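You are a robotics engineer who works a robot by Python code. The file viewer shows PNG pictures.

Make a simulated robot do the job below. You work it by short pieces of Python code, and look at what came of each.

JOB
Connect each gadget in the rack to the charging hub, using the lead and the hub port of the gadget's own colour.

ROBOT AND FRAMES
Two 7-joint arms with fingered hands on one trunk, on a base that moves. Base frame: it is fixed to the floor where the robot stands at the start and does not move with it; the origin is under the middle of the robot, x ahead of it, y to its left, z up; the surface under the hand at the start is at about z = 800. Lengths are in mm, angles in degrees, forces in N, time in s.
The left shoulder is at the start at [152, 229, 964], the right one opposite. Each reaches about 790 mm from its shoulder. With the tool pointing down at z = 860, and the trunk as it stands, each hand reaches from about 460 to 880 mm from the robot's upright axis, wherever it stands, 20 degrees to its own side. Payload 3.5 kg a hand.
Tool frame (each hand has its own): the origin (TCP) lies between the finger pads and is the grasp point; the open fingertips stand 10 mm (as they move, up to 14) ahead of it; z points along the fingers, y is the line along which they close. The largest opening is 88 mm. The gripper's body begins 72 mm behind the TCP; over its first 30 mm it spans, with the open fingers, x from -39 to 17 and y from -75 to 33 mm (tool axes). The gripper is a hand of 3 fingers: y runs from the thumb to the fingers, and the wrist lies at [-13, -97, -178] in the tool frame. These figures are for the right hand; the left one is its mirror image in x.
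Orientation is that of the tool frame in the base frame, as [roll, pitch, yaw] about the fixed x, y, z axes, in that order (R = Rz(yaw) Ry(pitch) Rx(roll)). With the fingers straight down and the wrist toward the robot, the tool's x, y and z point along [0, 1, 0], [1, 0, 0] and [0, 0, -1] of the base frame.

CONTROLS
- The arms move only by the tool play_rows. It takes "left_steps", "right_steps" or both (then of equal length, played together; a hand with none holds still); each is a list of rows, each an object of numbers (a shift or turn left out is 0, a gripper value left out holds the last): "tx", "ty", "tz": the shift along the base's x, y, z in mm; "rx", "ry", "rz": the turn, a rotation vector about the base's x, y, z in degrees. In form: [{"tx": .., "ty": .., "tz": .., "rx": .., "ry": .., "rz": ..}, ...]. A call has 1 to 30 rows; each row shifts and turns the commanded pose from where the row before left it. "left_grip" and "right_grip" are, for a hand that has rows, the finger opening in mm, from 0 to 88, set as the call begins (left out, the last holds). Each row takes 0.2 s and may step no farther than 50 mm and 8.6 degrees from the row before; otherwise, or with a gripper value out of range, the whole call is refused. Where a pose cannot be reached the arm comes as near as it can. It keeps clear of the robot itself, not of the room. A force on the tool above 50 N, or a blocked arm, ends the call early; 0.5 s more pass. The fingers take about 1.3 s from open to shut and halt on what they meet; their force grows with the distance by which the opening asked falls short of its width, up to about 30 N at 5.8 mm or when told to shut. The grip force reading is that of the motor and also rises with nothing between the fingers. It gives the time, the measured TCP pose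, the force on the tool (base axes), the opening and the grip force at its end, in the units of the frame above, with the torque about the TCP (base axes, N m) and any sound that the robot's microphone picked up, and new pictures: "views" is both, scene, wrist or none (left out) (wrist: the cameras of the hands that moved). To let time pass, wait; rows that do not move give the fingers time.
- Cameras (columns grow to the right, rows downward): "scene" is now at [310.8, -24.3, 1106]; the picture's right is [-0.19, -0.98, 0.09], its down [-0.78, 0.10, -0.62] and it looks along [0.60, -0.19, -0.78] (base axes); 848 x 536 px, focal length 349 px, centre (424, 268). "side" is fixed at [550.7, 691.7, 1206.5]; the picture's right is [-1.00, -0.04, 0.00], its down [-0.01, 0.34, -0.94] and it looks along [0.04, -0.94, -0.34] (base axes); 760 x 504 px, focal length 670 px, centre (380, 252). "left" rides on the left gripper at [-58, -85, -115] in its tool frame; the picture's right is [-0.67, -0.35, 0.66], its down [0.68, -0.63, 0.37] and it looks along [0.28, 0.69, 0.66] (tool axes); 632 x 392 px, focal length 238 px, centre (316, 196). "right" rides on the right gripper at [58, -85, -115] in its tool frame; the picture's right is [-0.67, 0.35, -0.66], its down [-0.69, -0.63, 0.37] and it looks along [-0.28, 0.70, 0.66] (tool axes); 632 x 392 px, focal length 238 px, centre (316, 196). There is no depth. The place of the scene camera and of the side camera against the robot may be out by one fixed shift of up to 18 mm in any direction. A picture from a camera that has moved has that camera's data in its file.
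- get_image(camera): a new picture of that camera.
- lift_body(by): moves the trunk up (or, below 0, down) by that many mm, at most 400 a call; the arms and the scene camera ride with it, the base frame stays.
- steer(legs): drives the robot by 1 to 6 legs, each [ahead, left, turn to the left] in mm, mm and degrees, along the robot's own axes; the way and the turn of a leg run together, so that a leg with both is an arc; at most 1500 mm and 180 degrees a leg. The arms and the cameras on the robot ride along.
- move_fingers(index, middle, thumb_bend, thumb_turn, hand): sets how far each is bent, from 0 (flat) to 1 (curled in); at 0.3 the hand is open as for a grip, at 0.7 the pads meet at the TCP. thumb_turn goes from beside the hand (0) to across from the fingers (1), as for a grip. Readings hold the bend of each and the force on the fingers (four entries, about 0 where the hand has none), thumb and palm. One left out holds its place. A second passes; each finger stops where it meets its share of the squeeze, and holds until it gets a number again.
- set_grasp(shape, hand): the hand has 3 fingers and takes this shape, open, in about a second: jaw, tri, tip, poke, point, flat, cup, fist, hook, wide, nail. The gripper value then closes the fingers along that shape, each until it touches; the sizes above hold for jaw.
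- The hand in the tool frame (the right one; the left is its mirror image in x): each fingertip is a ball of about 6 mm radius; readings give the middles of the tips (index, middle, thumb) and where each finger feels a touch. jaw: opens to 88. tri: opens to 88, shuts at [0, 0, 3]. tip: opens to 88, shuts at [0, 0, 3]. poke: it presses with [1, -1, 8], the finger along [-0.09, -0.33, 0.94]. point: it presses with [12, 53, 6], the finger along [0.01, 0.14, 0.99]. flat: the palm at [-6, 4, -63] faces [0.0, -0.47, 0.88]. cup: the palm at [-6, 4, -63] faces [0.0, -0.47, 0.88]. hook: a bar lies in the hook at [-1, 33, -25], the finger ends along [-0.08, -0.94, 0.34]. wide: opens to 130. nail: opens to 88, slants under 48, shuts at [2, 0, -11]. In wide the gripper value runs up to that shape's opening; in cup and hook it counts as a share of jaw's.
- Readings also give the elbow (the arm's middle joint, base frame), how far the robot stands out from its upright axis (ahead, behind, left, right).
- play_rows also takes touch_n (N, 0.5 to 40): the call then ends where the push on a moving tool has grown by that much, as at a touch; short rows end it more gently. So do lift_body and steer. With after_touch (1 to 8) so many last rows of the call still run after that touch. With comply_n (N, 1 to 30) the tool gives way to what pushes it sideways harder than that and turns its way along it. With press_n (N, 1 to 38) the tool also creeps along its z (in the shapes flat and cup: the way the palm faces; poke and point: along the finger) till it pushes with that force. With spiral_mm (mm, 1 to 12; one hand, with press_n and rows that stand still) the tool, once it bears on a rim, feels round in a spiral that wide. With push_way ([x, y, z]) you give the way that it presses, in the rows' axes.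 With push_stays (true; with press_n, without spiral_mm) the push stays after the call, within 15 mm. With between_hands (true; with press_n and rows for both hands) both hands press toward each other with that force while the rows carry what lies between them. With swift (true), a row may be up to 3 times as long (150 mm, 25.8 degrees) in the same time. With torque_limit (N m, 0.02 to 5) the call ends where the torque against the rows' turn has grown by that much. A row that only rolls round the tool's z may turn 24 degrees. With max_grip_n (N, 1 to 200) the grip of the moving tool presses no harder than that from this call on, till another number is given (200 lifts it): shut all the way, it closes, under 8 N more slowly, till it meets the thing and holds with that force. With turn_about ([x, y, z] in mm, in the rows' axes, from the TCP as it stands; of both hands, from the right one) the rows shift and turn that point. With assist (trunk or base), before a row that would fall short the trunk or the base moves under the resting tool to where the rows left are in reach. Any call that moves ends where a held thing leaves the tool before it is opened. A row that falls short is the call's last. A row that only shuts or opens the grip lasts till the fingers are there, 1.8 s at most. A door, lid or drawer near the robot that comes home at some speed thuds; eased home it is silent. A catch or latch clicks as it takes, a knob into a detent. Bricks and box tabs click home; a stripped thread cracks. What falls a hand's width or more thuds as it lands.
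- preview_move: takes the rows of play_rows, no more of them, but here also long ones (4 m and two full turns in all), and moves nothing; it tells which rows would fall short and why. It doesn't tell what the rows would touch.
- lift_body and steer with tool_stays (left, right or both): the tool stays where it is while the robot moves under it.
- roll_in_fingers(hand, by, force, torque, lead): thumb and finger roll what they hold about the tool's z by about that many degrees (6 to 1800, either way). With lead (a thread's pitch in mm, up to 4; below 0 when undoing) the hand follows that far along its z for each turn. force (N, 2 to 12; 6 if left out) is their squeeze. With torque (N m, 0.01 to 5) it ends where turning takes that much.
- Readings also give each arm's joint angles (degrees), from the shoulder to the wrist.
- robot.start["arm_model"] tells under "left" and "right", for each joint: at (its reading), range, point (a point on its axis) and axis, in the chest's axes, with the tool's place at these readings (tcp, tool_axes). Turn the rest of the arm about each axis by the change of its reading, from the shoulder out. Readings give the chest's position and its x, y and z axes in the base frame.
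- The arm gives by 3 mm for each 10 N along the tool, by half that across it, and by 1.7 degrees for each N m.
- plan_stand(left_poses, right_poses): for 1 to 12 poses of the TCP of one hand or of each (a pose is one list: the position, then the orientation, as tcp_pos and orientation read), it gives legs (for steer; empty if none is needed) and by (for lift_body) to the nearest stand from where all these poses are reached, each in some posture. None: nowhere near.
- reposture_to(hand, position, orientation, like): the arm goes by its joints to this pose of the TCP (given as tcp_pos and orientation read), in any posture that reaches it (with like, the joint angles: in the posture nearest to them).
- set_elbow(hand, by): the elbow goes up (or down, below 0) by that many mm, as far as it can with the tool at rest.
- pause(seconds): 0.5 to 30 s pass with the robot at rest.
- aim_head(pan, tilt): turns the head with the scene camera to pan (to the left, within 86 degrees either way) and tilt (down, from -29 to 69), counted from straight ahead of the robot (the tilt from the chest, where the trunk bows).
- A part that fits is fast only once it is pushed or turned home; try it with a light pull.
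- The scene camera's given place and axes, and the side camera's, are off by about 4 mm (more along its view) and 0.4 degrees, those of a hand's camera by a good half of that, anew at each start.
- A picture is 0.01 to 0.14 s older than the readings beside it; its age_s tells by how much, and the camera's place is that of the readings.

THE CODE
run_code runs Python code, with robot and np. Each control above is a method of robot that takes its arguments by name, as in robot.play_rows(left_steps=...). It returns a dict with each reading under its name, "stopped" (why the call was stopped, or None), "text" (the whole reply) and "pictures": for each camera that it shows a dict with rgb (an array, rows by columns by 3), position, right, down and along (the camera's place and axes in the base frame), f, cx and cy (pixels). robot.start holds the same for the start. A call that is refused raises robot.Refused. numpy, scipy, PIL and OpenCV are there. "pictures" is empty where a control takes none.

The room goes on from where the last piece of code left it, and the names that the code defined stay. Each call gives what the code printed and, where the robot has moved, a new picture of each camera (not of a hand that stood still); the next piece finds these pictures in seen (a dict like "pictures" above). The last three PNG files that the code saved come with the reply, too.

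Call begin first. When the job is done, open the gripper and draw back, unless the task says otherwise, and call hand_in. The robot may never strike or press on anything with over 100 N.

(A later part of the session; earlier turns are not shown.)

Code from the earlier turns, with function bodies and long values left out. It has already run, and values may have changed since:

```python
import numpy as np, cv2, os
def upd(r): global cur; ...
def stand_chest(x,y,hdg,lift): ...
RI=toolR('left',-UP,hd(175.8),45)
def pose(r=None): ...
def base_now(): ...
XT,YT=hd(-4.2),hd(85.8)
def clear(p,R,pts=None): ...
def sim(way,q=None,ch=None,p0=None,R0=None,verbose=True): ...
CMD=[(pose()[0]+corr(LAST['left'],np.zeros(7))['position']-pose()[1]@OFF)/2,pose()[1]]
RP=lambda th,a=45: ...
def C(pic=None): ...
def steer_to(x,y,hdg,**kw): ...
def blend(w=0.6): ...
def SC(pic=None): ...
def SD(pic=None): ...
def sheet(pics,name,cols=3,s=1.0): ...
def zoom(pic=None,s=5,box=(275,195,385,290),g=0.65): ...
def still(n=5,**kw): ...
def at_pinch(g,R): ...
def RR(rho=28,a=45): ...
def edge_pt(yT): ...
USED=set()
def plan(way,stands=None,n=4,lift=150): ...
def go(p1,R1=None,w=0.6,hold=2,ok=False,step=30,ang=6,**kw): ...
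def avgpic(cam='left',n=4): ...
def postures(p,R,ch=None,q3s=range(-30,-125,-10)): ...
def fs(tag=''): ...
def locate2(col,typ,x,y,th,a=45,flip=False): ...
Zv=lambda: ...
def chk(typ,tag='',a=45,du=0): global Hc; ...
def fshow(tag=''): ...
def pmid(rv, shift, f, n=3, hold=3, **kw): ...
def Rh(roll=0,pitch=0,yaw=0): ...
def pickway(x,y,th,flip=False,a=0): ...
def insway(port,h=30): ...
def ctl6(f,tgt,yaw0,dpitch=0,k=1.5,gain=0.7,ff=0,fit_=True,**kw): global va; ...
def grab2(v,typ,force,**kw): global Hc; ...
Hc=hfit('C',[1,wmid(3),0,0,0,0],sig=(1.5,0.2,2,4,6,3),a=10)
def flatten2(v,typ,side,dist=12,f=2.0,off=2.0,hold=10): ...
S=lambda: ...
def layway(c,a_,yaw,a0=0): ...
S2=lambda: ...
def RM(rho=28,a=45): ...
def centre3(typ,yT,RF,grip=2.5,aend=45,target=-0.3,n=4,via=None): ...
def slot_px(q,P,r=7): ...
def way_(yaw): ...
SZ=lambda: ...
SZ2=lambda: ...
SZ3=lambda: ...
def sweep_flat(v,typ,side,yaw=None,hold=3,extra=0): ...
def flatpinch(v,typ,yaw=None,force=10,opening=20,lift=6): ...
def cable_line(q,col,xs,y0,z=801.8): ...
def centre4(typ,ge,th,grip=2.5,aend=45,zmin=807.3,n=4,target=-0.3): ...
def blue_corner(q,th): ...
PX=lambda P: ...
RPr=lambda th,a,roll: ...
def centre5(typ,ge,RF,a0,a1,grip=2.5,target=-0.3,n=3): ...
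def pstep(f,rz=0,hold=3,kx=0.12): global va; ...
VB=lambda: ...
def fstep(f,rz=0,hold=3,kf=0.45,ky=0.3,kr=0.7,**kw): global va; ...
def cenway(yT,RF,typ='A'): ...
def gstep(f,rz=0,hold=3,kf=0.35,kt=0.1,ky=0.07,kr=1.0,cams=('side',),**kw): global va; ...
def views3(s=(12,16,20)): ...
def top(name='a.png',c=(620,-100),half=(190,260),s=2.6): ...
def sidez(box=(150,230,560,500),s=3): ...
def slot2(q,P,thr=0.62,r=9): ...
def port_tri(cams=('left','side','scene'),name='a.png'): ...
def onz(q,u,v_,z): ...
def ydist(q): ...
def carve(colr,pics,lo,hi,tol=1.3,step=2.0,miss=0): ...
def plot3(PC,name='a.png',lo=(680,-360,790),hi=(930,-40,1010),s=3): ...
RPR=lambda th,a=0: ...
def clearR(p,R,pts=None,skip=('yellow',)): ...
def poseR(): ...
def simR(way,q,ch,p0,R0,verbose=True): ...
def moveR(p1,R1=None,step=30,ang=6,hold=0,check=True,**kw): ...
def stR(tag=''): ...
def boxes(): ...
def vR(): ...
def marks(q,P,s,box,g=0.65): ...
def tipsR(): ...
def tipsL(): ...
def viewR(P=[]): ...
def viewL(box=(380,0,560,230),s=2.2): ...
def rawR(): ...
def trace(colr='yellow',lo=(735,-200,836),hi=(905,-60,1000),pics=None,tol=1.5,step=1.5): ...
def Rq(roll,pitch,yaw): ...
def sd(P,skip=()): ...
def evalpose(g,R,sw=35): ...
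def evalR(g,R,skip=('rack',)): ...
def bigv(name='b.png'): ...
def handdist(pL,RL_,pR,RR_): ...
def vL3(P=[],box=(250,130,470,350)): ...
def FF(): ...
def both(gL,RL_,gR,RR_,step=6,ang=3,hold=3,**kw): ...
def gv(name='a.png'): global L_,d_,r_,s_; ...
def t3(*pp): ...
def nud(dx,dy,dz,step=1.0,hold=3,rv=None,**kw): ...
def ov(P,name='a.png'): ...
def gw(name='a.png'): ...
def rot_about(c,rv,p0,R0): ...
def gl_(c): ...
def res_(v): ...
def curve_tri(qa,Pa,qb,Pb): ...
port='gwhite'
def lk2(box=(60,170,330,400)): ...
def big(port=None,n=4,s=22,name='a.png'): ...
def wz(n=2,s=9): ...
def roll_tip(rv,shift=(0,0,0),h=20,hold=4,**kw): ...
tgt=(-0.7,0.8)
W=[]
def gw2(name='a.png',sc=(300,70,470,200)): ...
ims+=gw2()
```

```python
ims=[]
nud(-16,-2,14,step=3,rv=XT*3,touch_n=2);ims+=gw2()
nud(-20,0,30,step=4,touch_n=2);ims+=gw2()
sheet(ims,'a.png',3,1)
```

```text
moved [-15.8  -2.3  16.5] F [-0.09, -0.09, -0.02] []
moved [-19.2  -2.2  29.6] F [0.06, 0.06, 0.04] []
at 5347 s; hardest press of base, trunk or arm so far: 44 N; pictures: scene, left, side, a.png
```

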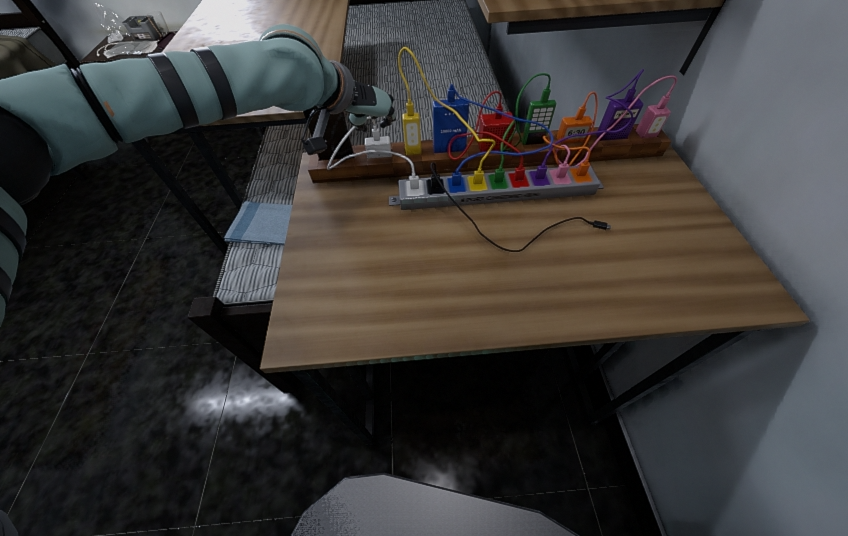

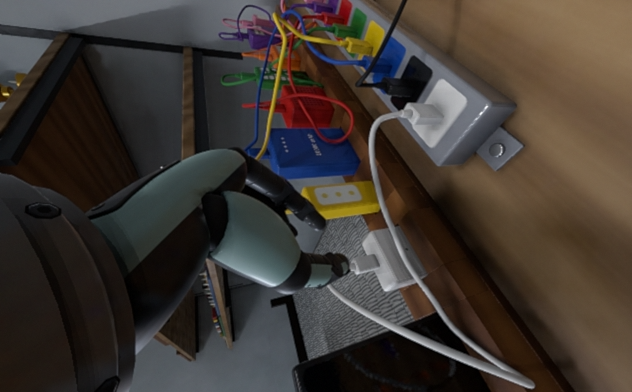

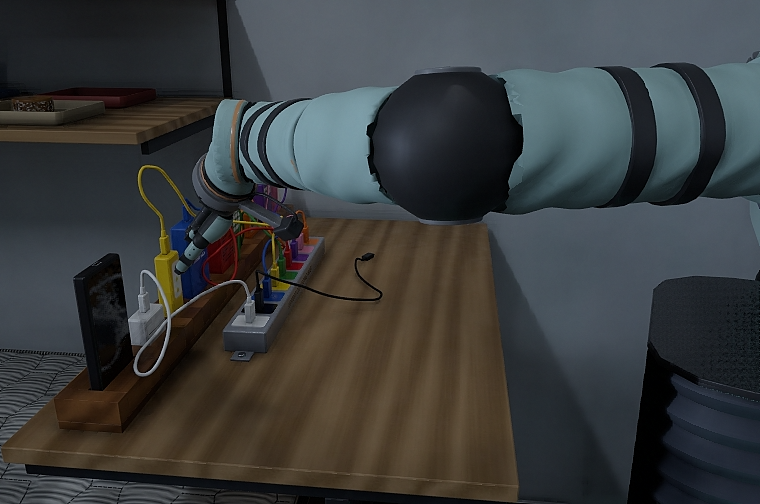

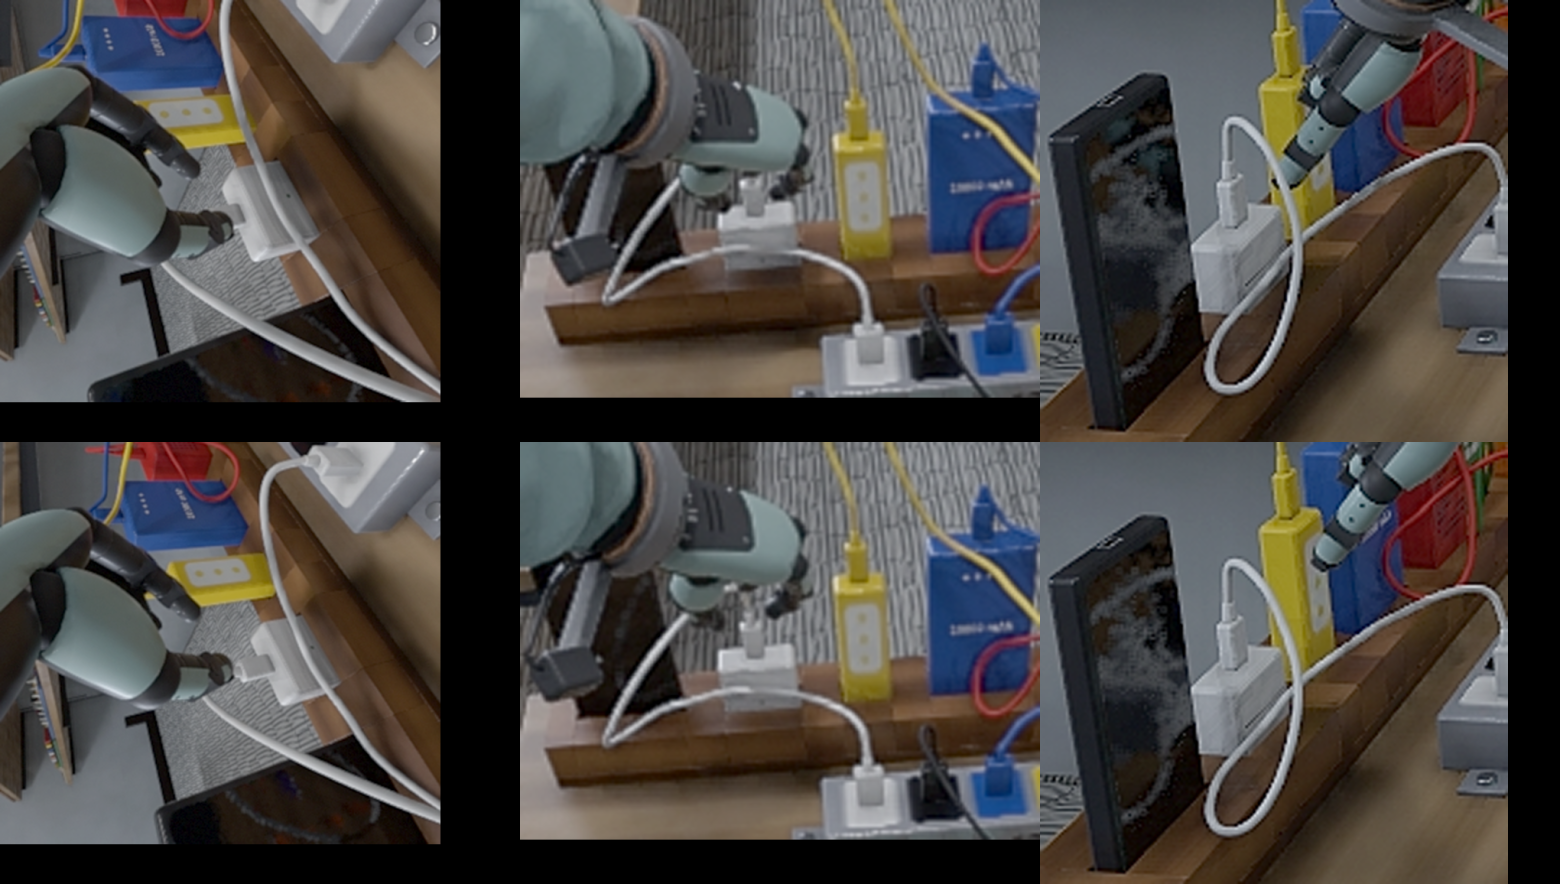

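```python
go(*at_pinch([700,-30,960],Rh(0,8,0)),step=12)
col,typ,port='black','C','gblack'
s_=SC(avgpic('scene',2));print(onz(s_,595,225,804),onz(s_,607,227,804))
pw=pickway(595,-430,243)
carry=[at_pinch([560,-330,830],RP(215,0)),at_pinch([560,-150,840],RP(200,0)),at_pinch([600,0,860],RP(230,0)),at_pinch([660,-40,855],RR(14,0)[0])]
mid=[at_pinch([680,-55,870],RR(16,15)[0]),at_pinch([680,-40,900],RP(225,-12)),at_pinch([710,-10,960],RP(192,-33)),at_pinch([780,40,1010],RI)]
full=pw+carry+cenway(-12,RR)+mid+insway('gblack',40)
sts=[(x,y,h) for x in (70,95,115) for y in (-110,-80,-50,-20) for h in (-20,-28,-35)]
out=plan(full,stands=sts,n=10)
for st_ in [o[1] for o in out[:6]]+[(115,-104,-28)]:
    c=stand_chest(*st_,150);sc=[]
    for ps in [pw[1],cenway(-12,RR)[2]]+insway('gblack',40):
        sc.append(max([round(s) for s,q,z in postures(*ps,ch=c,q3s=(-15,-30,-50,-70,-90))] or [-99]))
    print(st_,sc)
```

```text
[ 609.87 -391.29  804.  ] [ 601.49 -410.08  804.  ]
   (22, (70, -110, -20), array([ 77.,   1., -45.,  57.,  47., -92.,  80.]), array([ 73.,  67., -50.,  47., 140., -71., -70.]))
   (22, (70, -50, -28), array([ 81.,   2., -45.,  48.,  47., -88.,  81.]), array([ 66.,  79., -52.,  62., 139., -59., -65.]))
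   (21, (95, -110, -20), array([ 74.,  -0., -45.,  63.,  47., -98.,  84.]), array([ 69.,  74., -51.,  60., 140., -65., -67.]))
   (20, (70, -80, -28), array([ 75.,   7., -45.,  61.,  49., -95.,  85.]), array([ 64.,  81., -51.,  60., 144., -61., -69.]))
   (18, (70, -20, -35), array([ 79.,   7., -45.,  49.,  49., -90.,  85.]), array([ 58.,  90., -51.,  70., 142., -52., -65.]))
   (16, (95, -80, -20), array([ 80.,  -5., -45.,  51.,  45., -90.,  81.]), array([ 71.,  72., -52.,  62., 136., -62., -63.]))
   (16, (95, -50, -28), array([ 78.,   1., -45.,  54.,  47., -94.,  86.]), array([ 63.,  85., -52.,  72., 138., -53., -62.]))
   (16, (115, -110, -20), array([  72.,   -1.,  -45.,   67.,   47., -102.,   87.]), array([ 67.,  78., -52.,  68., 140., -60., -65.]))
   (16, (115, -80, -20), array([ 77.,  -6., -45.,  56.,  45., -95.,  84.]), array([ 69.,  76., -53.,  70., 135., -58., -61.]))
   (15, (70, -110, -28), array([  71.,   12.,  -45.,   71.,   52., -100.,   88.]), array([ 63.,  83., -51.,  58., 149., -64., -73.]))
(70, -110, -20) [30, 10, 48, 54, 53, 49]
(70, -50, -28) [28, 11, 54, 57, 50, 47]
(95, -110, -20) [31, 12, 48, 55, 49, 47]
(70, -80, -28) [37, 9, 48, 53, 46, 43]
(70, -20, -35) [34, 10, 49, 60, 45, 42]
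(95, -80, -20) [22, 15, 50, 57, 51, 45]
(115, -104, -28) [42, 16, 38, 52, 38, 35]
at 5350 s; hardest press of base, trunk or arm so far: 44 N; pictures: scene, left, side
```

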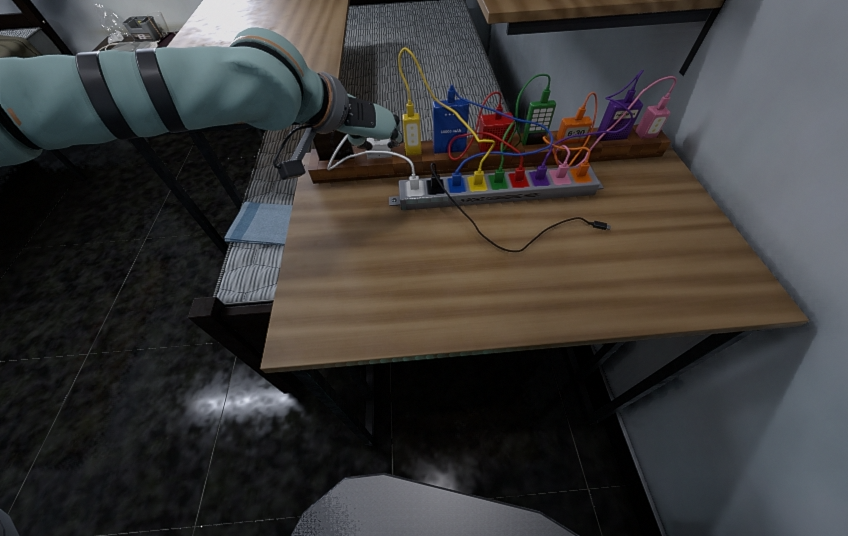

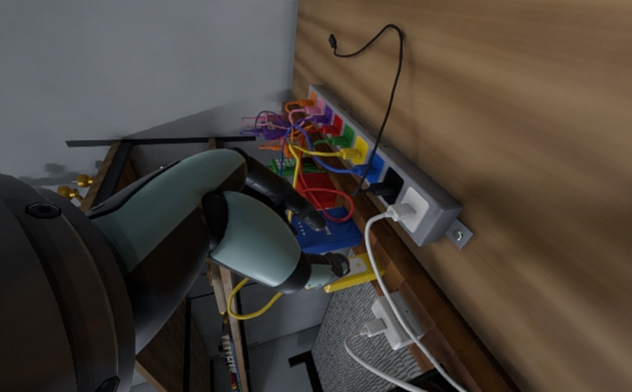

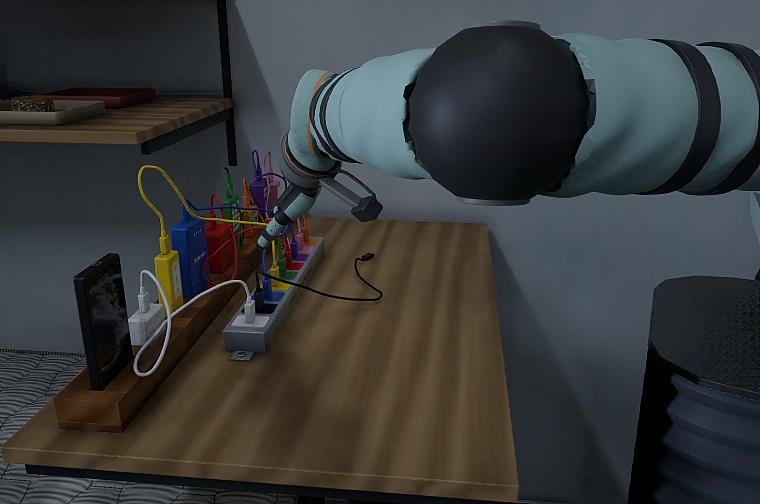

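```python
go(*at_pinch([600,0,940],RP(205,-20)),step=20,ang=6)
steer_to(95,-100,-22)
print(base_now(),pose()[0],cur['left_joint angles'],cur['left_elbow'])
w=[at_pinch([570,-260,920],RP(235,-5))]+pickway(600,-412,245)
sim(w)
```

```text
steer None [92.6, -101.7, -22.3] [532.0, 251.0, 539.0, 370.0]
(92.6, -101.7, np.float64(-21.999303206401564)) [ 625.3 -118.7  943.3] [83.7, 76.2, -73.1, 127.6, 73.0, -68.2, 51.3] [522.4, 235.7, 1158.0]
   [ 569.85 -260.21  922.99] q [ 93.  44. -78. 112.  80. -96. 108.] err 0.0 elb [ 560.   70. 1132.] (125.9, 'table', 'h12')
   [ 605.49 -400.22  860.5 ] q [ 92.  15. -78.  69.  72. -85. 102.] err 0.0 elb [ 516.  -64. 1080.] (55.6, 'hub', 'h12')
   [ 605.49 -400.22  810.5 ] q [ 88.  12. -81.  64.  66. -79. 101.] err 0.0 elb [ 506.  -68. 1053.] (13.5, 'table', 'h12')
at 5354 s; hardest press of base, trunk or arm so far: 44 N; pictures: scene, right, left, side
```

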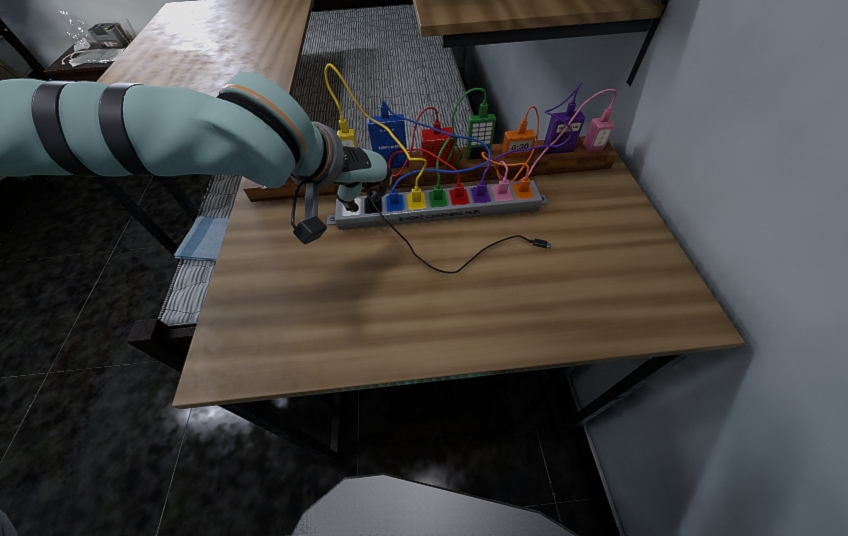

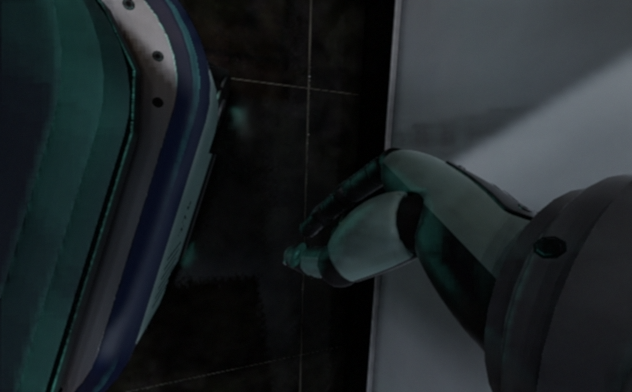

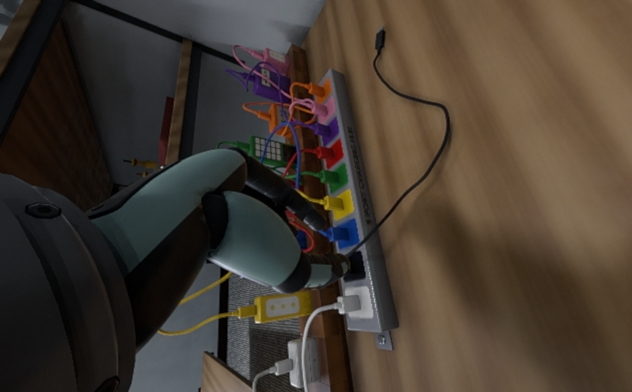

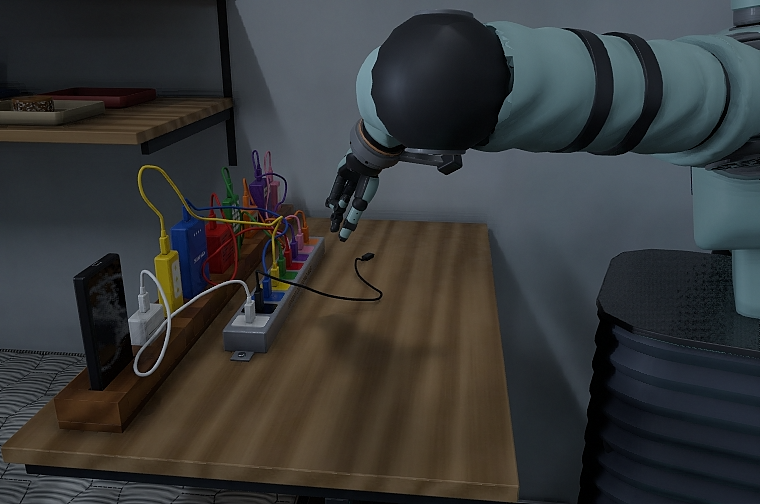

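```python
go(*w[0],step=20,ang=6)
v,ims=locate2(col,typ,600,-412,245,a=0);print(v,cur['left_joint angles'],cur['left_elbow'])
sheet(ims,'a.png',3)
```

```text
detect 0.85 [ 600.6 -408.8] 240
fit6 [ 601.83 -409.46  802.84  242.52    0.64   -4.79] sd [0.24 0.1  0.45 0.52 0.77 1.03] shifts [ 0.55 -0.38  1.11  0.63  0.28 -0.  ]
[ 601.83 -409.46  802.84  242.52    0.64   -4.79] [89.2, 22.4, -77.4, 77.4, 70.7, -85.8, 103.1] [537.6, -27.9, 1081.0]
at 5358 s; hardest press of base, trunk or arm so far: 44 N; pictures: scene, left, side, a.png
```

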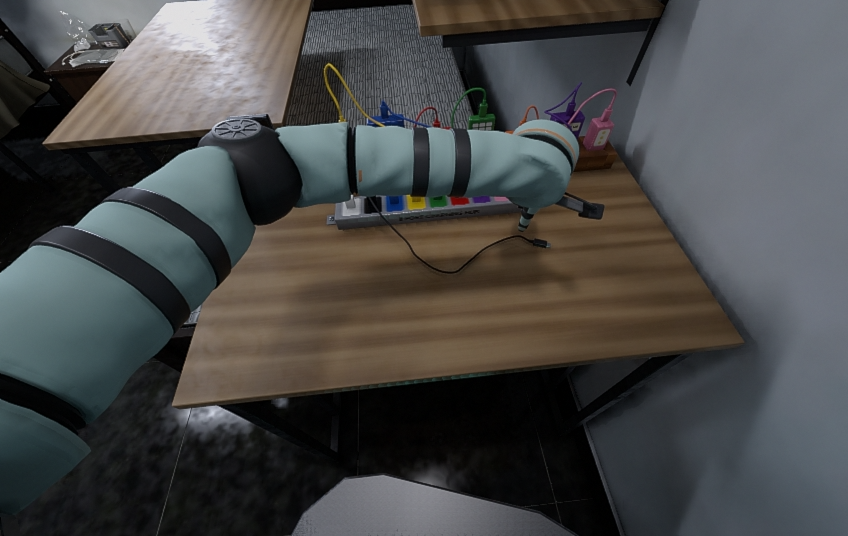

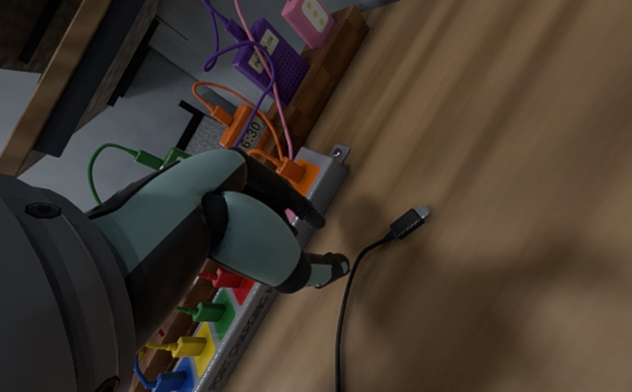

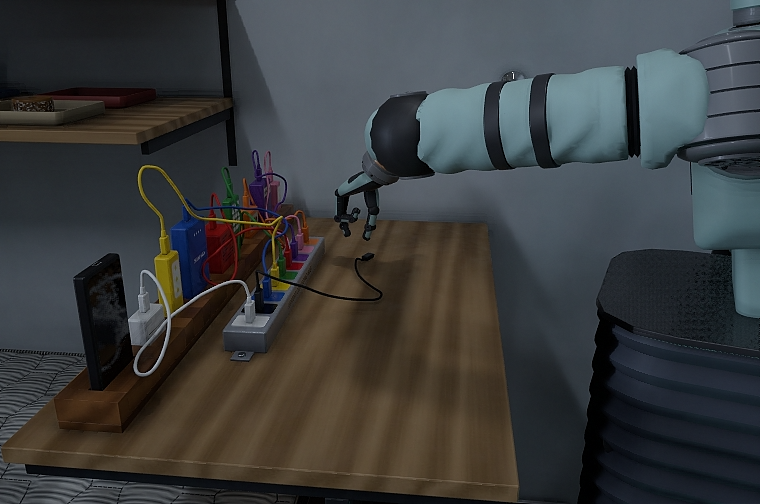

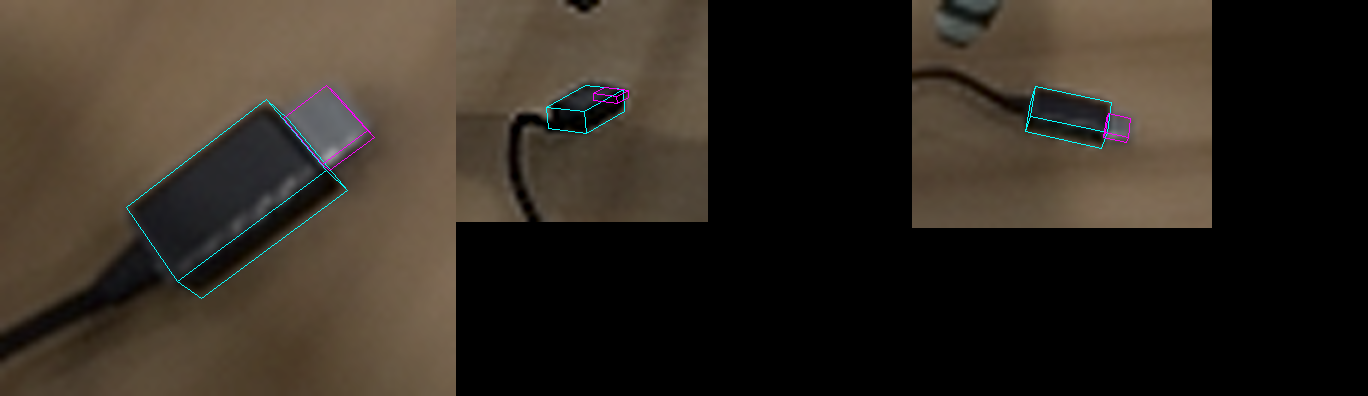

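```python
im=grab2(v,'C',7,opening=19);ims=[]
for xyz,th in [((620,-345,835),255),((635,-270,865),262)]:
    go(*at_pinch(xyz,RP(th,0)),step=8,ang=4);chk('C','carry',0);im.append(Zv());ims.append(zoom(SD(avgpic('side',2)),2.5,(200,170,500,420)))
sheet(im,'a.png',5);sheet(ims,'b.png',2)
```

```text
down: pinch z 806.5 [0.15, 0.05, 1.07] [0.0, 0.0, 0.0, 0.1, 0.6, 0.1]
shut t 5367.9 ff 7.5 6.3 gf 7.2 w 8.2 tips [-1.1, 12.1, 2.8] [0.1, -10.3, 2.8] bend [0.65, 1.0, 0.67, 1.0]
lifted t 5368.9 ff 6.9 6.9 gf 7.2 w 9.8 tips [0.3, 10.4, 2.9] [-1.4, -9.8, 3.3] bend [0.66, 1.0, 0.67, 1.0]
hand [ 2.3  0.8 -3.2 -3.  -1.9  2.5] [[0.3, 10.4, 2.9], [6.8, -1.4, -49.7], [-1.4, -9.8, 3.3]]
wait t 5370.4 ff 7.0 gf 7.6 w 9.8 hand [ 2.7  0.8 -3.1 -3.9 -1.3  3.2] tips [0.3, 10.4, 2.9] [-1.4, -9.8, 3.3]
wait t 5371.3 ff 6.6 gf 6.9 w 9.7 hand [ 2.7  0.9 -3.3 -4.5 -1.7 -0.4] tips [-1.2, 9.4, 3.1] [-1.4, -9.8, 3.3]
carry t 5373.4 ff 6.8 gf 7.1 w 9.7 hand [ 1.8  1.  -3.4 -8.  -1.8 -0.4] tips [-1.2, 9.4, 3.1] [-1.4, -9.8, 3.3]
carry t 5376.6 ff 6.5 gf 7.2 w 9.8 hand [ 1.9  1.3 -3.6 -9.4 -2.   2.3] tips [-1.2, 9.4, 3.1] [-1.4, -9.8, 3.3]
at 5377 s; hardest press of base, trunk or arm so far: 44 N; pictures: scene, left, side, a.png, b.png
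```

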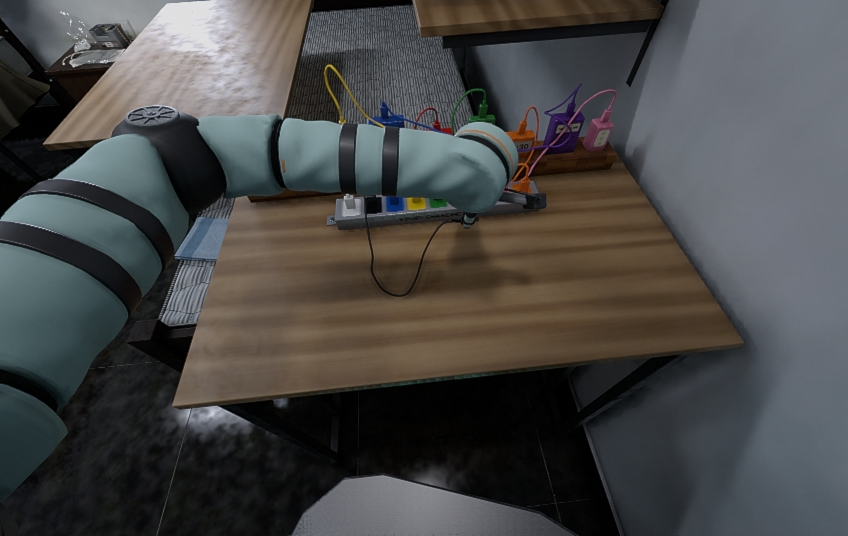

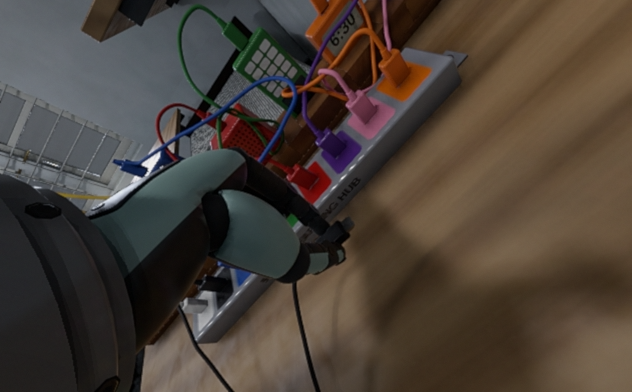

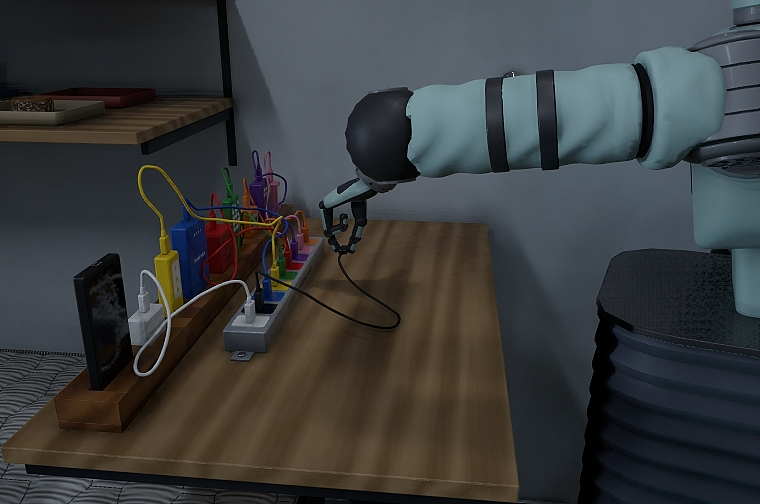

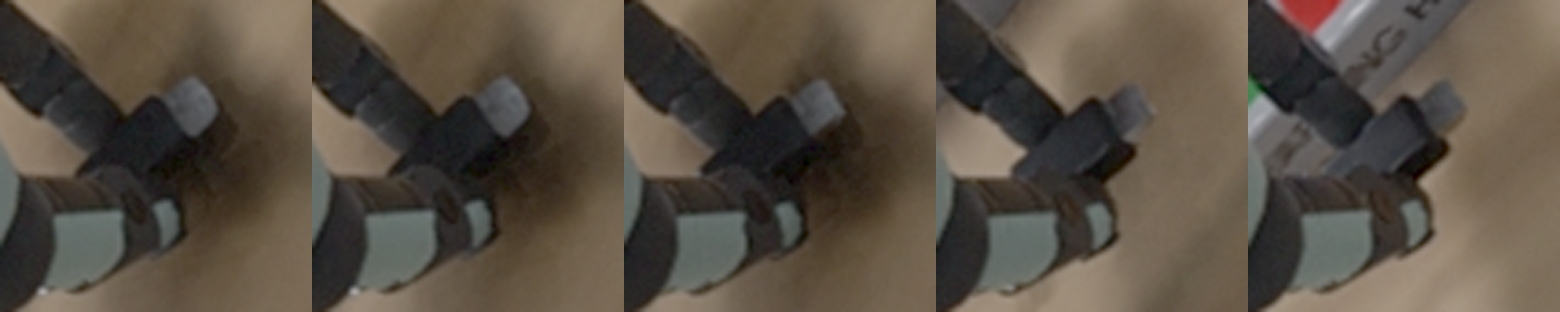

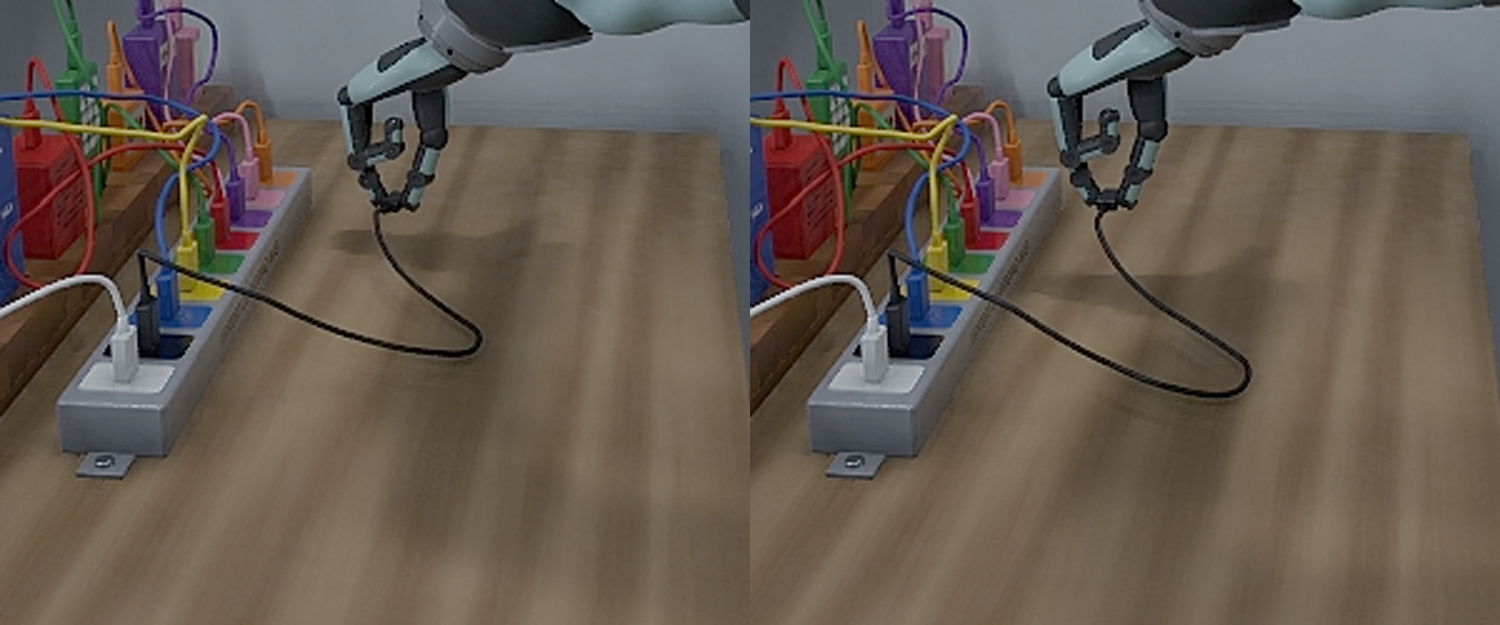

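```python
im=[];ims=[]
for xyz,th in [((645,-185,895),265),((652,-105,903),265),((658,-35,890),265)]:
    go(*at_pinch(xyz,RP(th,0)),step=8,ang=4);v=chk('C','carry',0);im.append(Zv());ims.append(zoom(SD(avgpic('side',2)),1.8,(200,190,490,450)))
    if v[2]<-5.5: print('creep');break
sheet(im,'a.png',5);sheet(ims,'b.png',3)
```

```text
carry t 5380.1 ff 6.6 gf 6.7 w 9.8 hand [ 2.   1.4 -3.6 -6.7 -4.   2.9] tips [-1.2, 9.4, 3.1] [-1.4, -9.8, 3.3]
carry t 5383.7 ff 6.6 gf 7.1 w 9.8 hand [ 1.9  1.5 -4.1 -8.6 -1.9  3.5] tips [-1.2, 9.4, 3.1] [-1.4, -9.8, 3.3]
carry t 5386.6 ff 6.6 gf 6.7 w 9.7 hand [ 1.5  1.6 -4.  -8.2 -2.4  4.9] tips [-1.2, 9.4, 3.1] [-1.4, -9.8, 3.3]
at 5387 s; hardest press of base, trunk or arm so far: 44 N; pictures: scene, left, side, a.png, b.png
```

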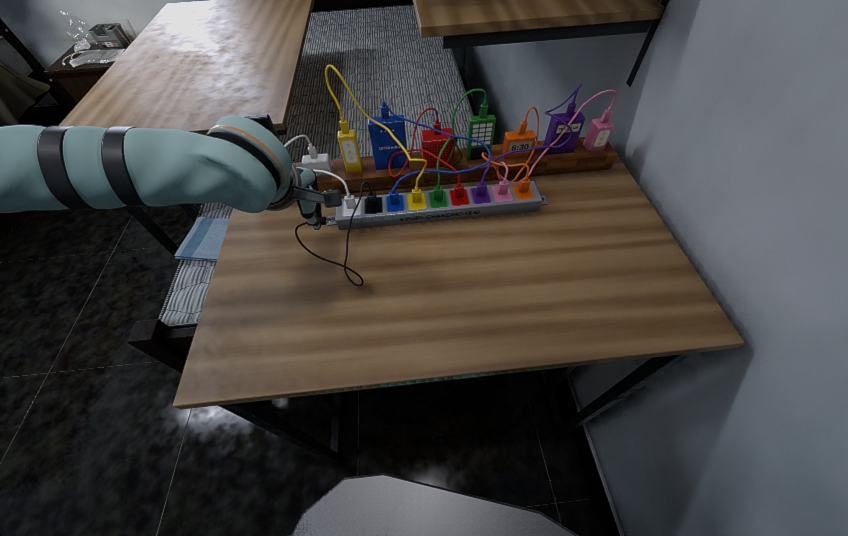

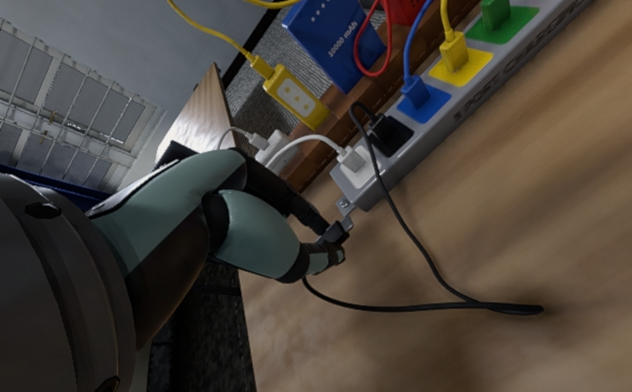

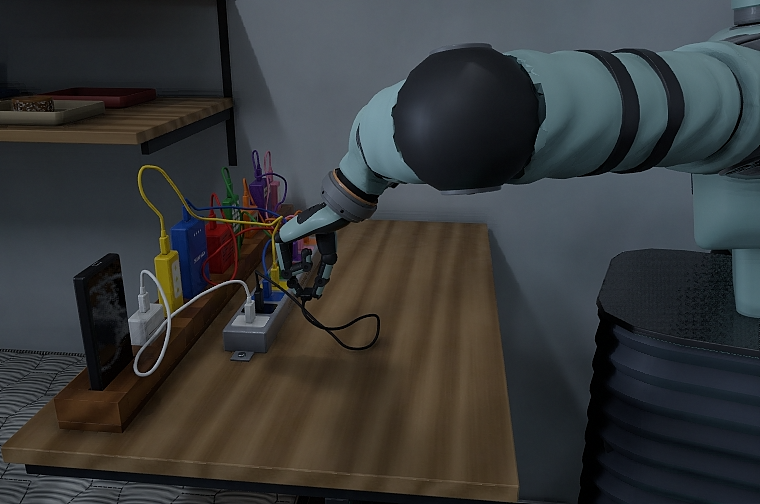

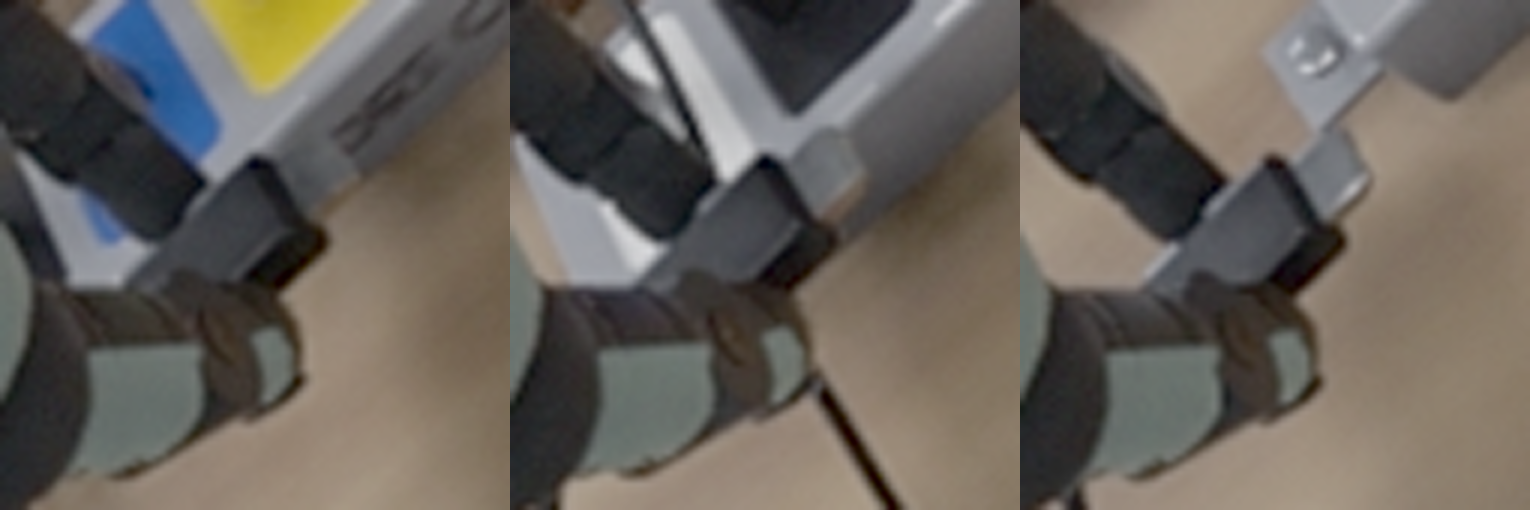

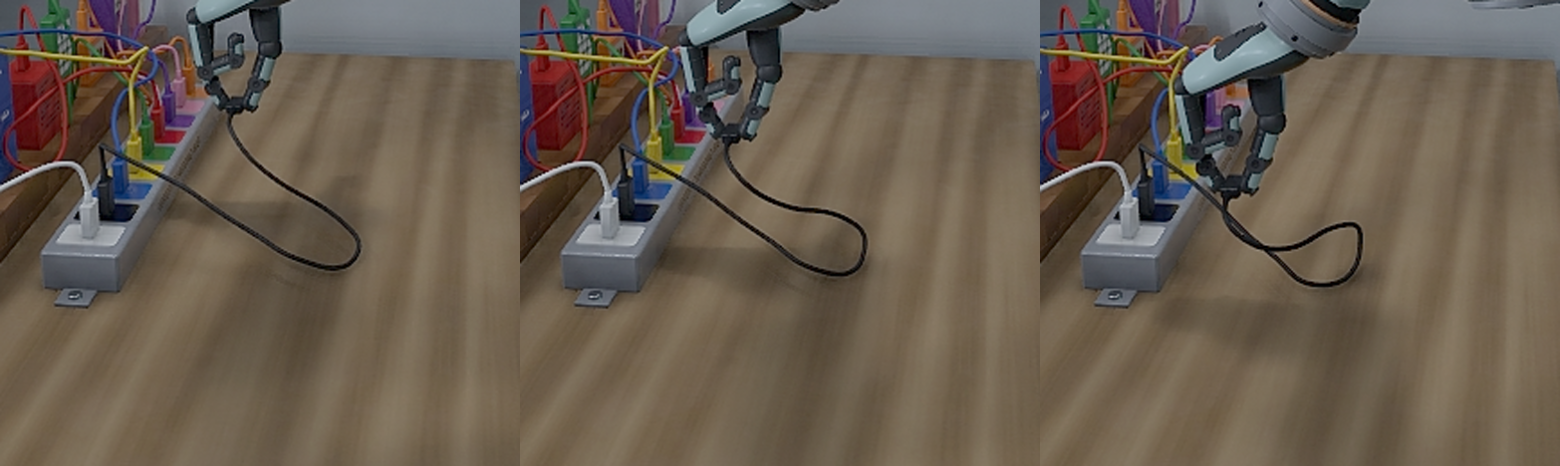

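```python
yT=-11
go(*at_pinch([680,-48,858],RR(18,0)[0]),step=8,ang=4);chk('C','via',0)
cw=cenway(yT,RR);cw[2]=at_pinch(edge_pt(yT)+RR()[1]*4,RR(28,45)[0])
for ps in [tuple(CMD),cw[1],cw[2]]:
    print('---')
    for s,q,z in postures(*ps,q3s=range(-30,-90,-10)): print(round(s),np.round(q).astype(int),round(z))
sim(cw);print(cur['left_joint angles'],cur['left_elbow'])
sheet([Zv()],'a.png',1)
```

```text
via t 5388.3 ff 6.7 gf 6.5 w 9.7 hand [  1.3   1.8  -4.4 -13.   -1.9   5.2] tips [-1.2, 9.4, 3.1] [-1.4, -9.8, 3.3]
---
-10 [  31   51  -30  123   38 -103  100] 941
11 [  38   59  -40  124   41 -101  109] 982
29 [ 45  65 -50 124  42 -99 117] 1018
44 [ 53  69 -60 124  43 -97 123] 1048
44 [ 61  71 -70 125  44 -95 128] 1075
40 [ 69  73 -80 125  44 -93 132] 1100
---
-29 [ 28  43 -30 116  14 -89  93] 903
-10 [ 34  51 -40 116  18 -92 105] 941
8 [ 41  57 -50 116  22 -93 114] 975
23 [ 48  61 -60 117  25 -94 123] 1006
37 [ 56  64 -70 117  27 -94 130] 1034
36 [ 64  65 -80 117  29 -95 136] 1060
---
-2 [ 18  60 -30 106 -18 -19 126] 957
13 [ 24  66 -40 106 -32 -24 148] 986
10 [ 30  71 -50 106 -38 -29 162] 1011
0 [ 37  74 -60 107 -40 -34 172] 1033
-7 [ 44  76 -70 107 -41 -38 179] 1051
-3 [  52   77  -80  107  -41  -42 -175] 1068
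   [702.68 -62.63 847.08] q [ 63.  66. -78. 119.  30. -96. 135.] err 0.0 elb [ 518.  230. 1061.] (26.8, 'hub', 'h12')
   [707.36 -62.98 838.25] q [ 63.  65. -79. 117.  28. -95. 135.] err 0.2 elb [ 518.  228. 1057.] (18.0, 'hub', 'h12')
   [708.87 -60.96 835.7 ] q [ 35.  73. -57. 106. -40. -32. 169.] err 0.2 elb [ 450.  304. 1026.] (11.4, 'hub', 'h10')
[66.0, 72.8, -76.2, 125.4, 44.2, -94.1, 131.1] [510.0, 249.5, 1094.0]
at 5388 s; hardest press of base, trunk or arm so far: 44 N; pictures: scene, left, side, a.png
```

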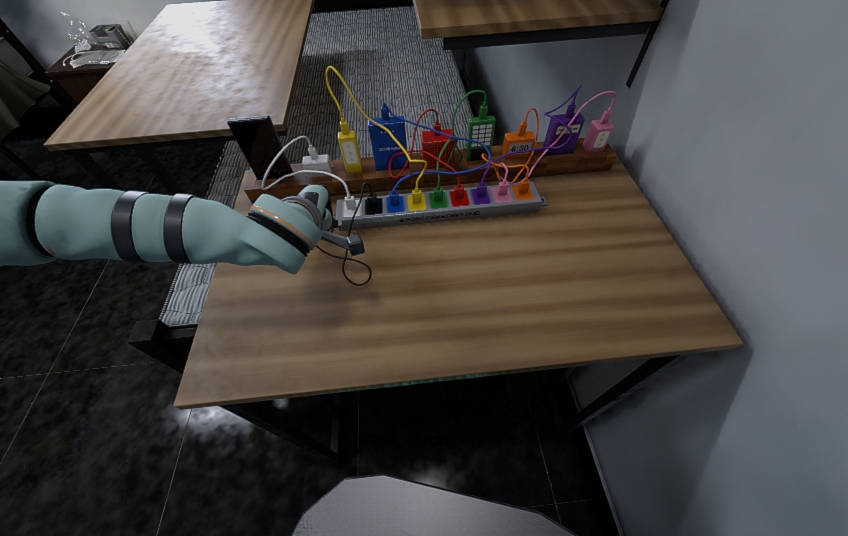

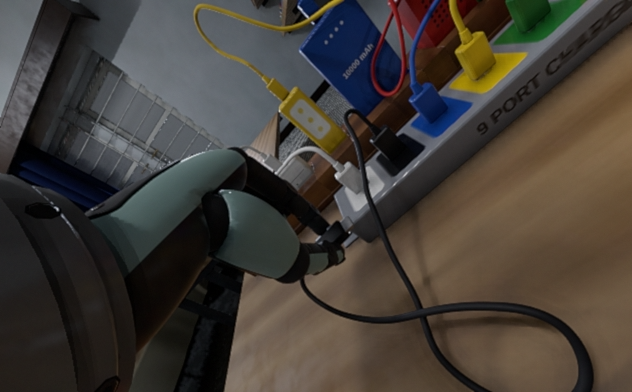

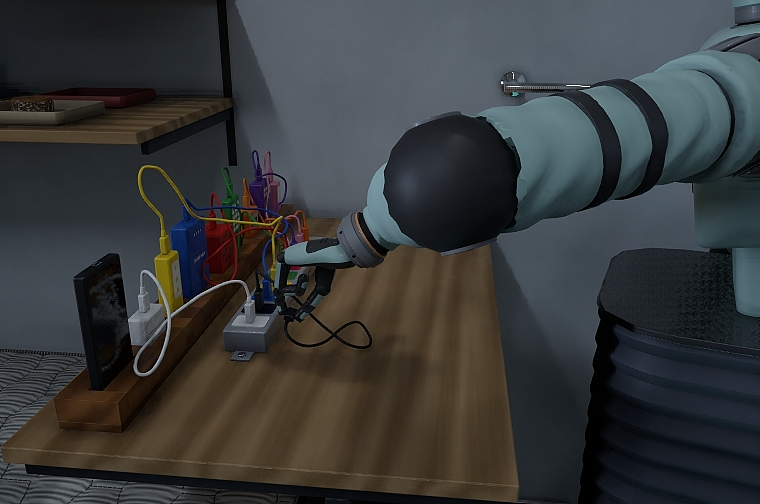

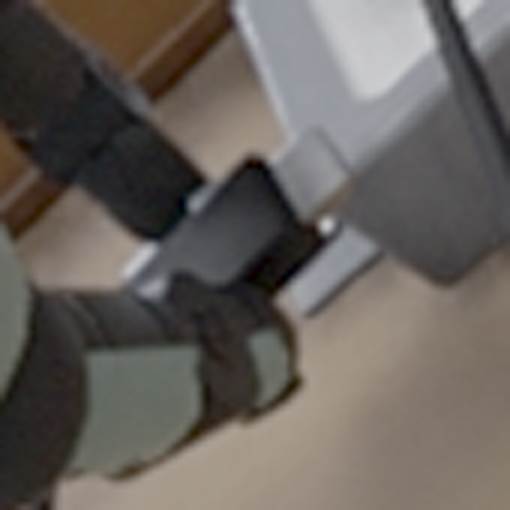

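```python
r=upd(robot.set_elbow(hand='left',by=float(1018-cur['left_elbow'][2])));print(cur['left_joint angles'],cur['left_elbow'])
Hc['v']=np.array([1.8,0.7,-3.8,-8,-2,2.])
ims=centre3('C',yT,RR,aend=44,target=-0.8)
print(cur['left_joint angles'])
sheet(ims,'a.png',3)
```

```text
[44.5, 65.0, -48.5, 124.9, 42.9, -99.9, 116.4] [483.7, 260.0, 1013.7]
over t 5390.7 ff 5.7 gf 7.0 w 8.2 hand [  2.4   0.9  -2.1 -15.2  -4.9  -1.6] tips [-1.3, 11.4, 4.2] [-1.5, -10.5, 2.9]
contact at 0.7 True
loose t 5394.3 ff 2.7 gf 2.4 w 9.2 hand [  2.1   0.9  -3.5 -11.7  -3.7   3. ] tips [0.3, 11.1, 2.8] [-0.2, -11.4, 2.9]
a 11 F 0.7 t 5395.6 ff 2.7 gf 2.3 w 9.5 hand [  2.1   0.9  -3.2 -12.3  -2.9   1.3] tips [0.3, 11.1, 2.8] [-0.2, -11.4, 2.9]
a 22 F 1.2 t 5396.9 ff 2.6 gf 2.1 w 9.5 hand [  2.1   0.9  -2.6 -11.7   0.2   1.1] tips [0.3, 11.1, 2.8] [-0.2, -11.4, 2.9]
a 33 F 1.3 t 5398.2 ff 2.5 gf 1.9 w 9.5 hand [  2.7   0.9  -1.8 -11.8  -4.8  -1.7] tips [0.3, 11.1, 2.8] [-0.7, -10.9, 2.3]
a 44 F 3.0 t 5399.8 ff 2.8 gf 2.3 w 9.6 hand [  2.6   1.   -0.7 -10.9  -5.4  -1.3] tips [0.3, 11.1, 2.8] [-0.7, -10.9, 2.3]
[22.8, 65.7, -38.0, 107.4, -25.5, -25.1, 141.6]
at 5400 s; hardest press of base, trunk or arm so far: 44 N; pictures: scene, left, side, a.png
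```

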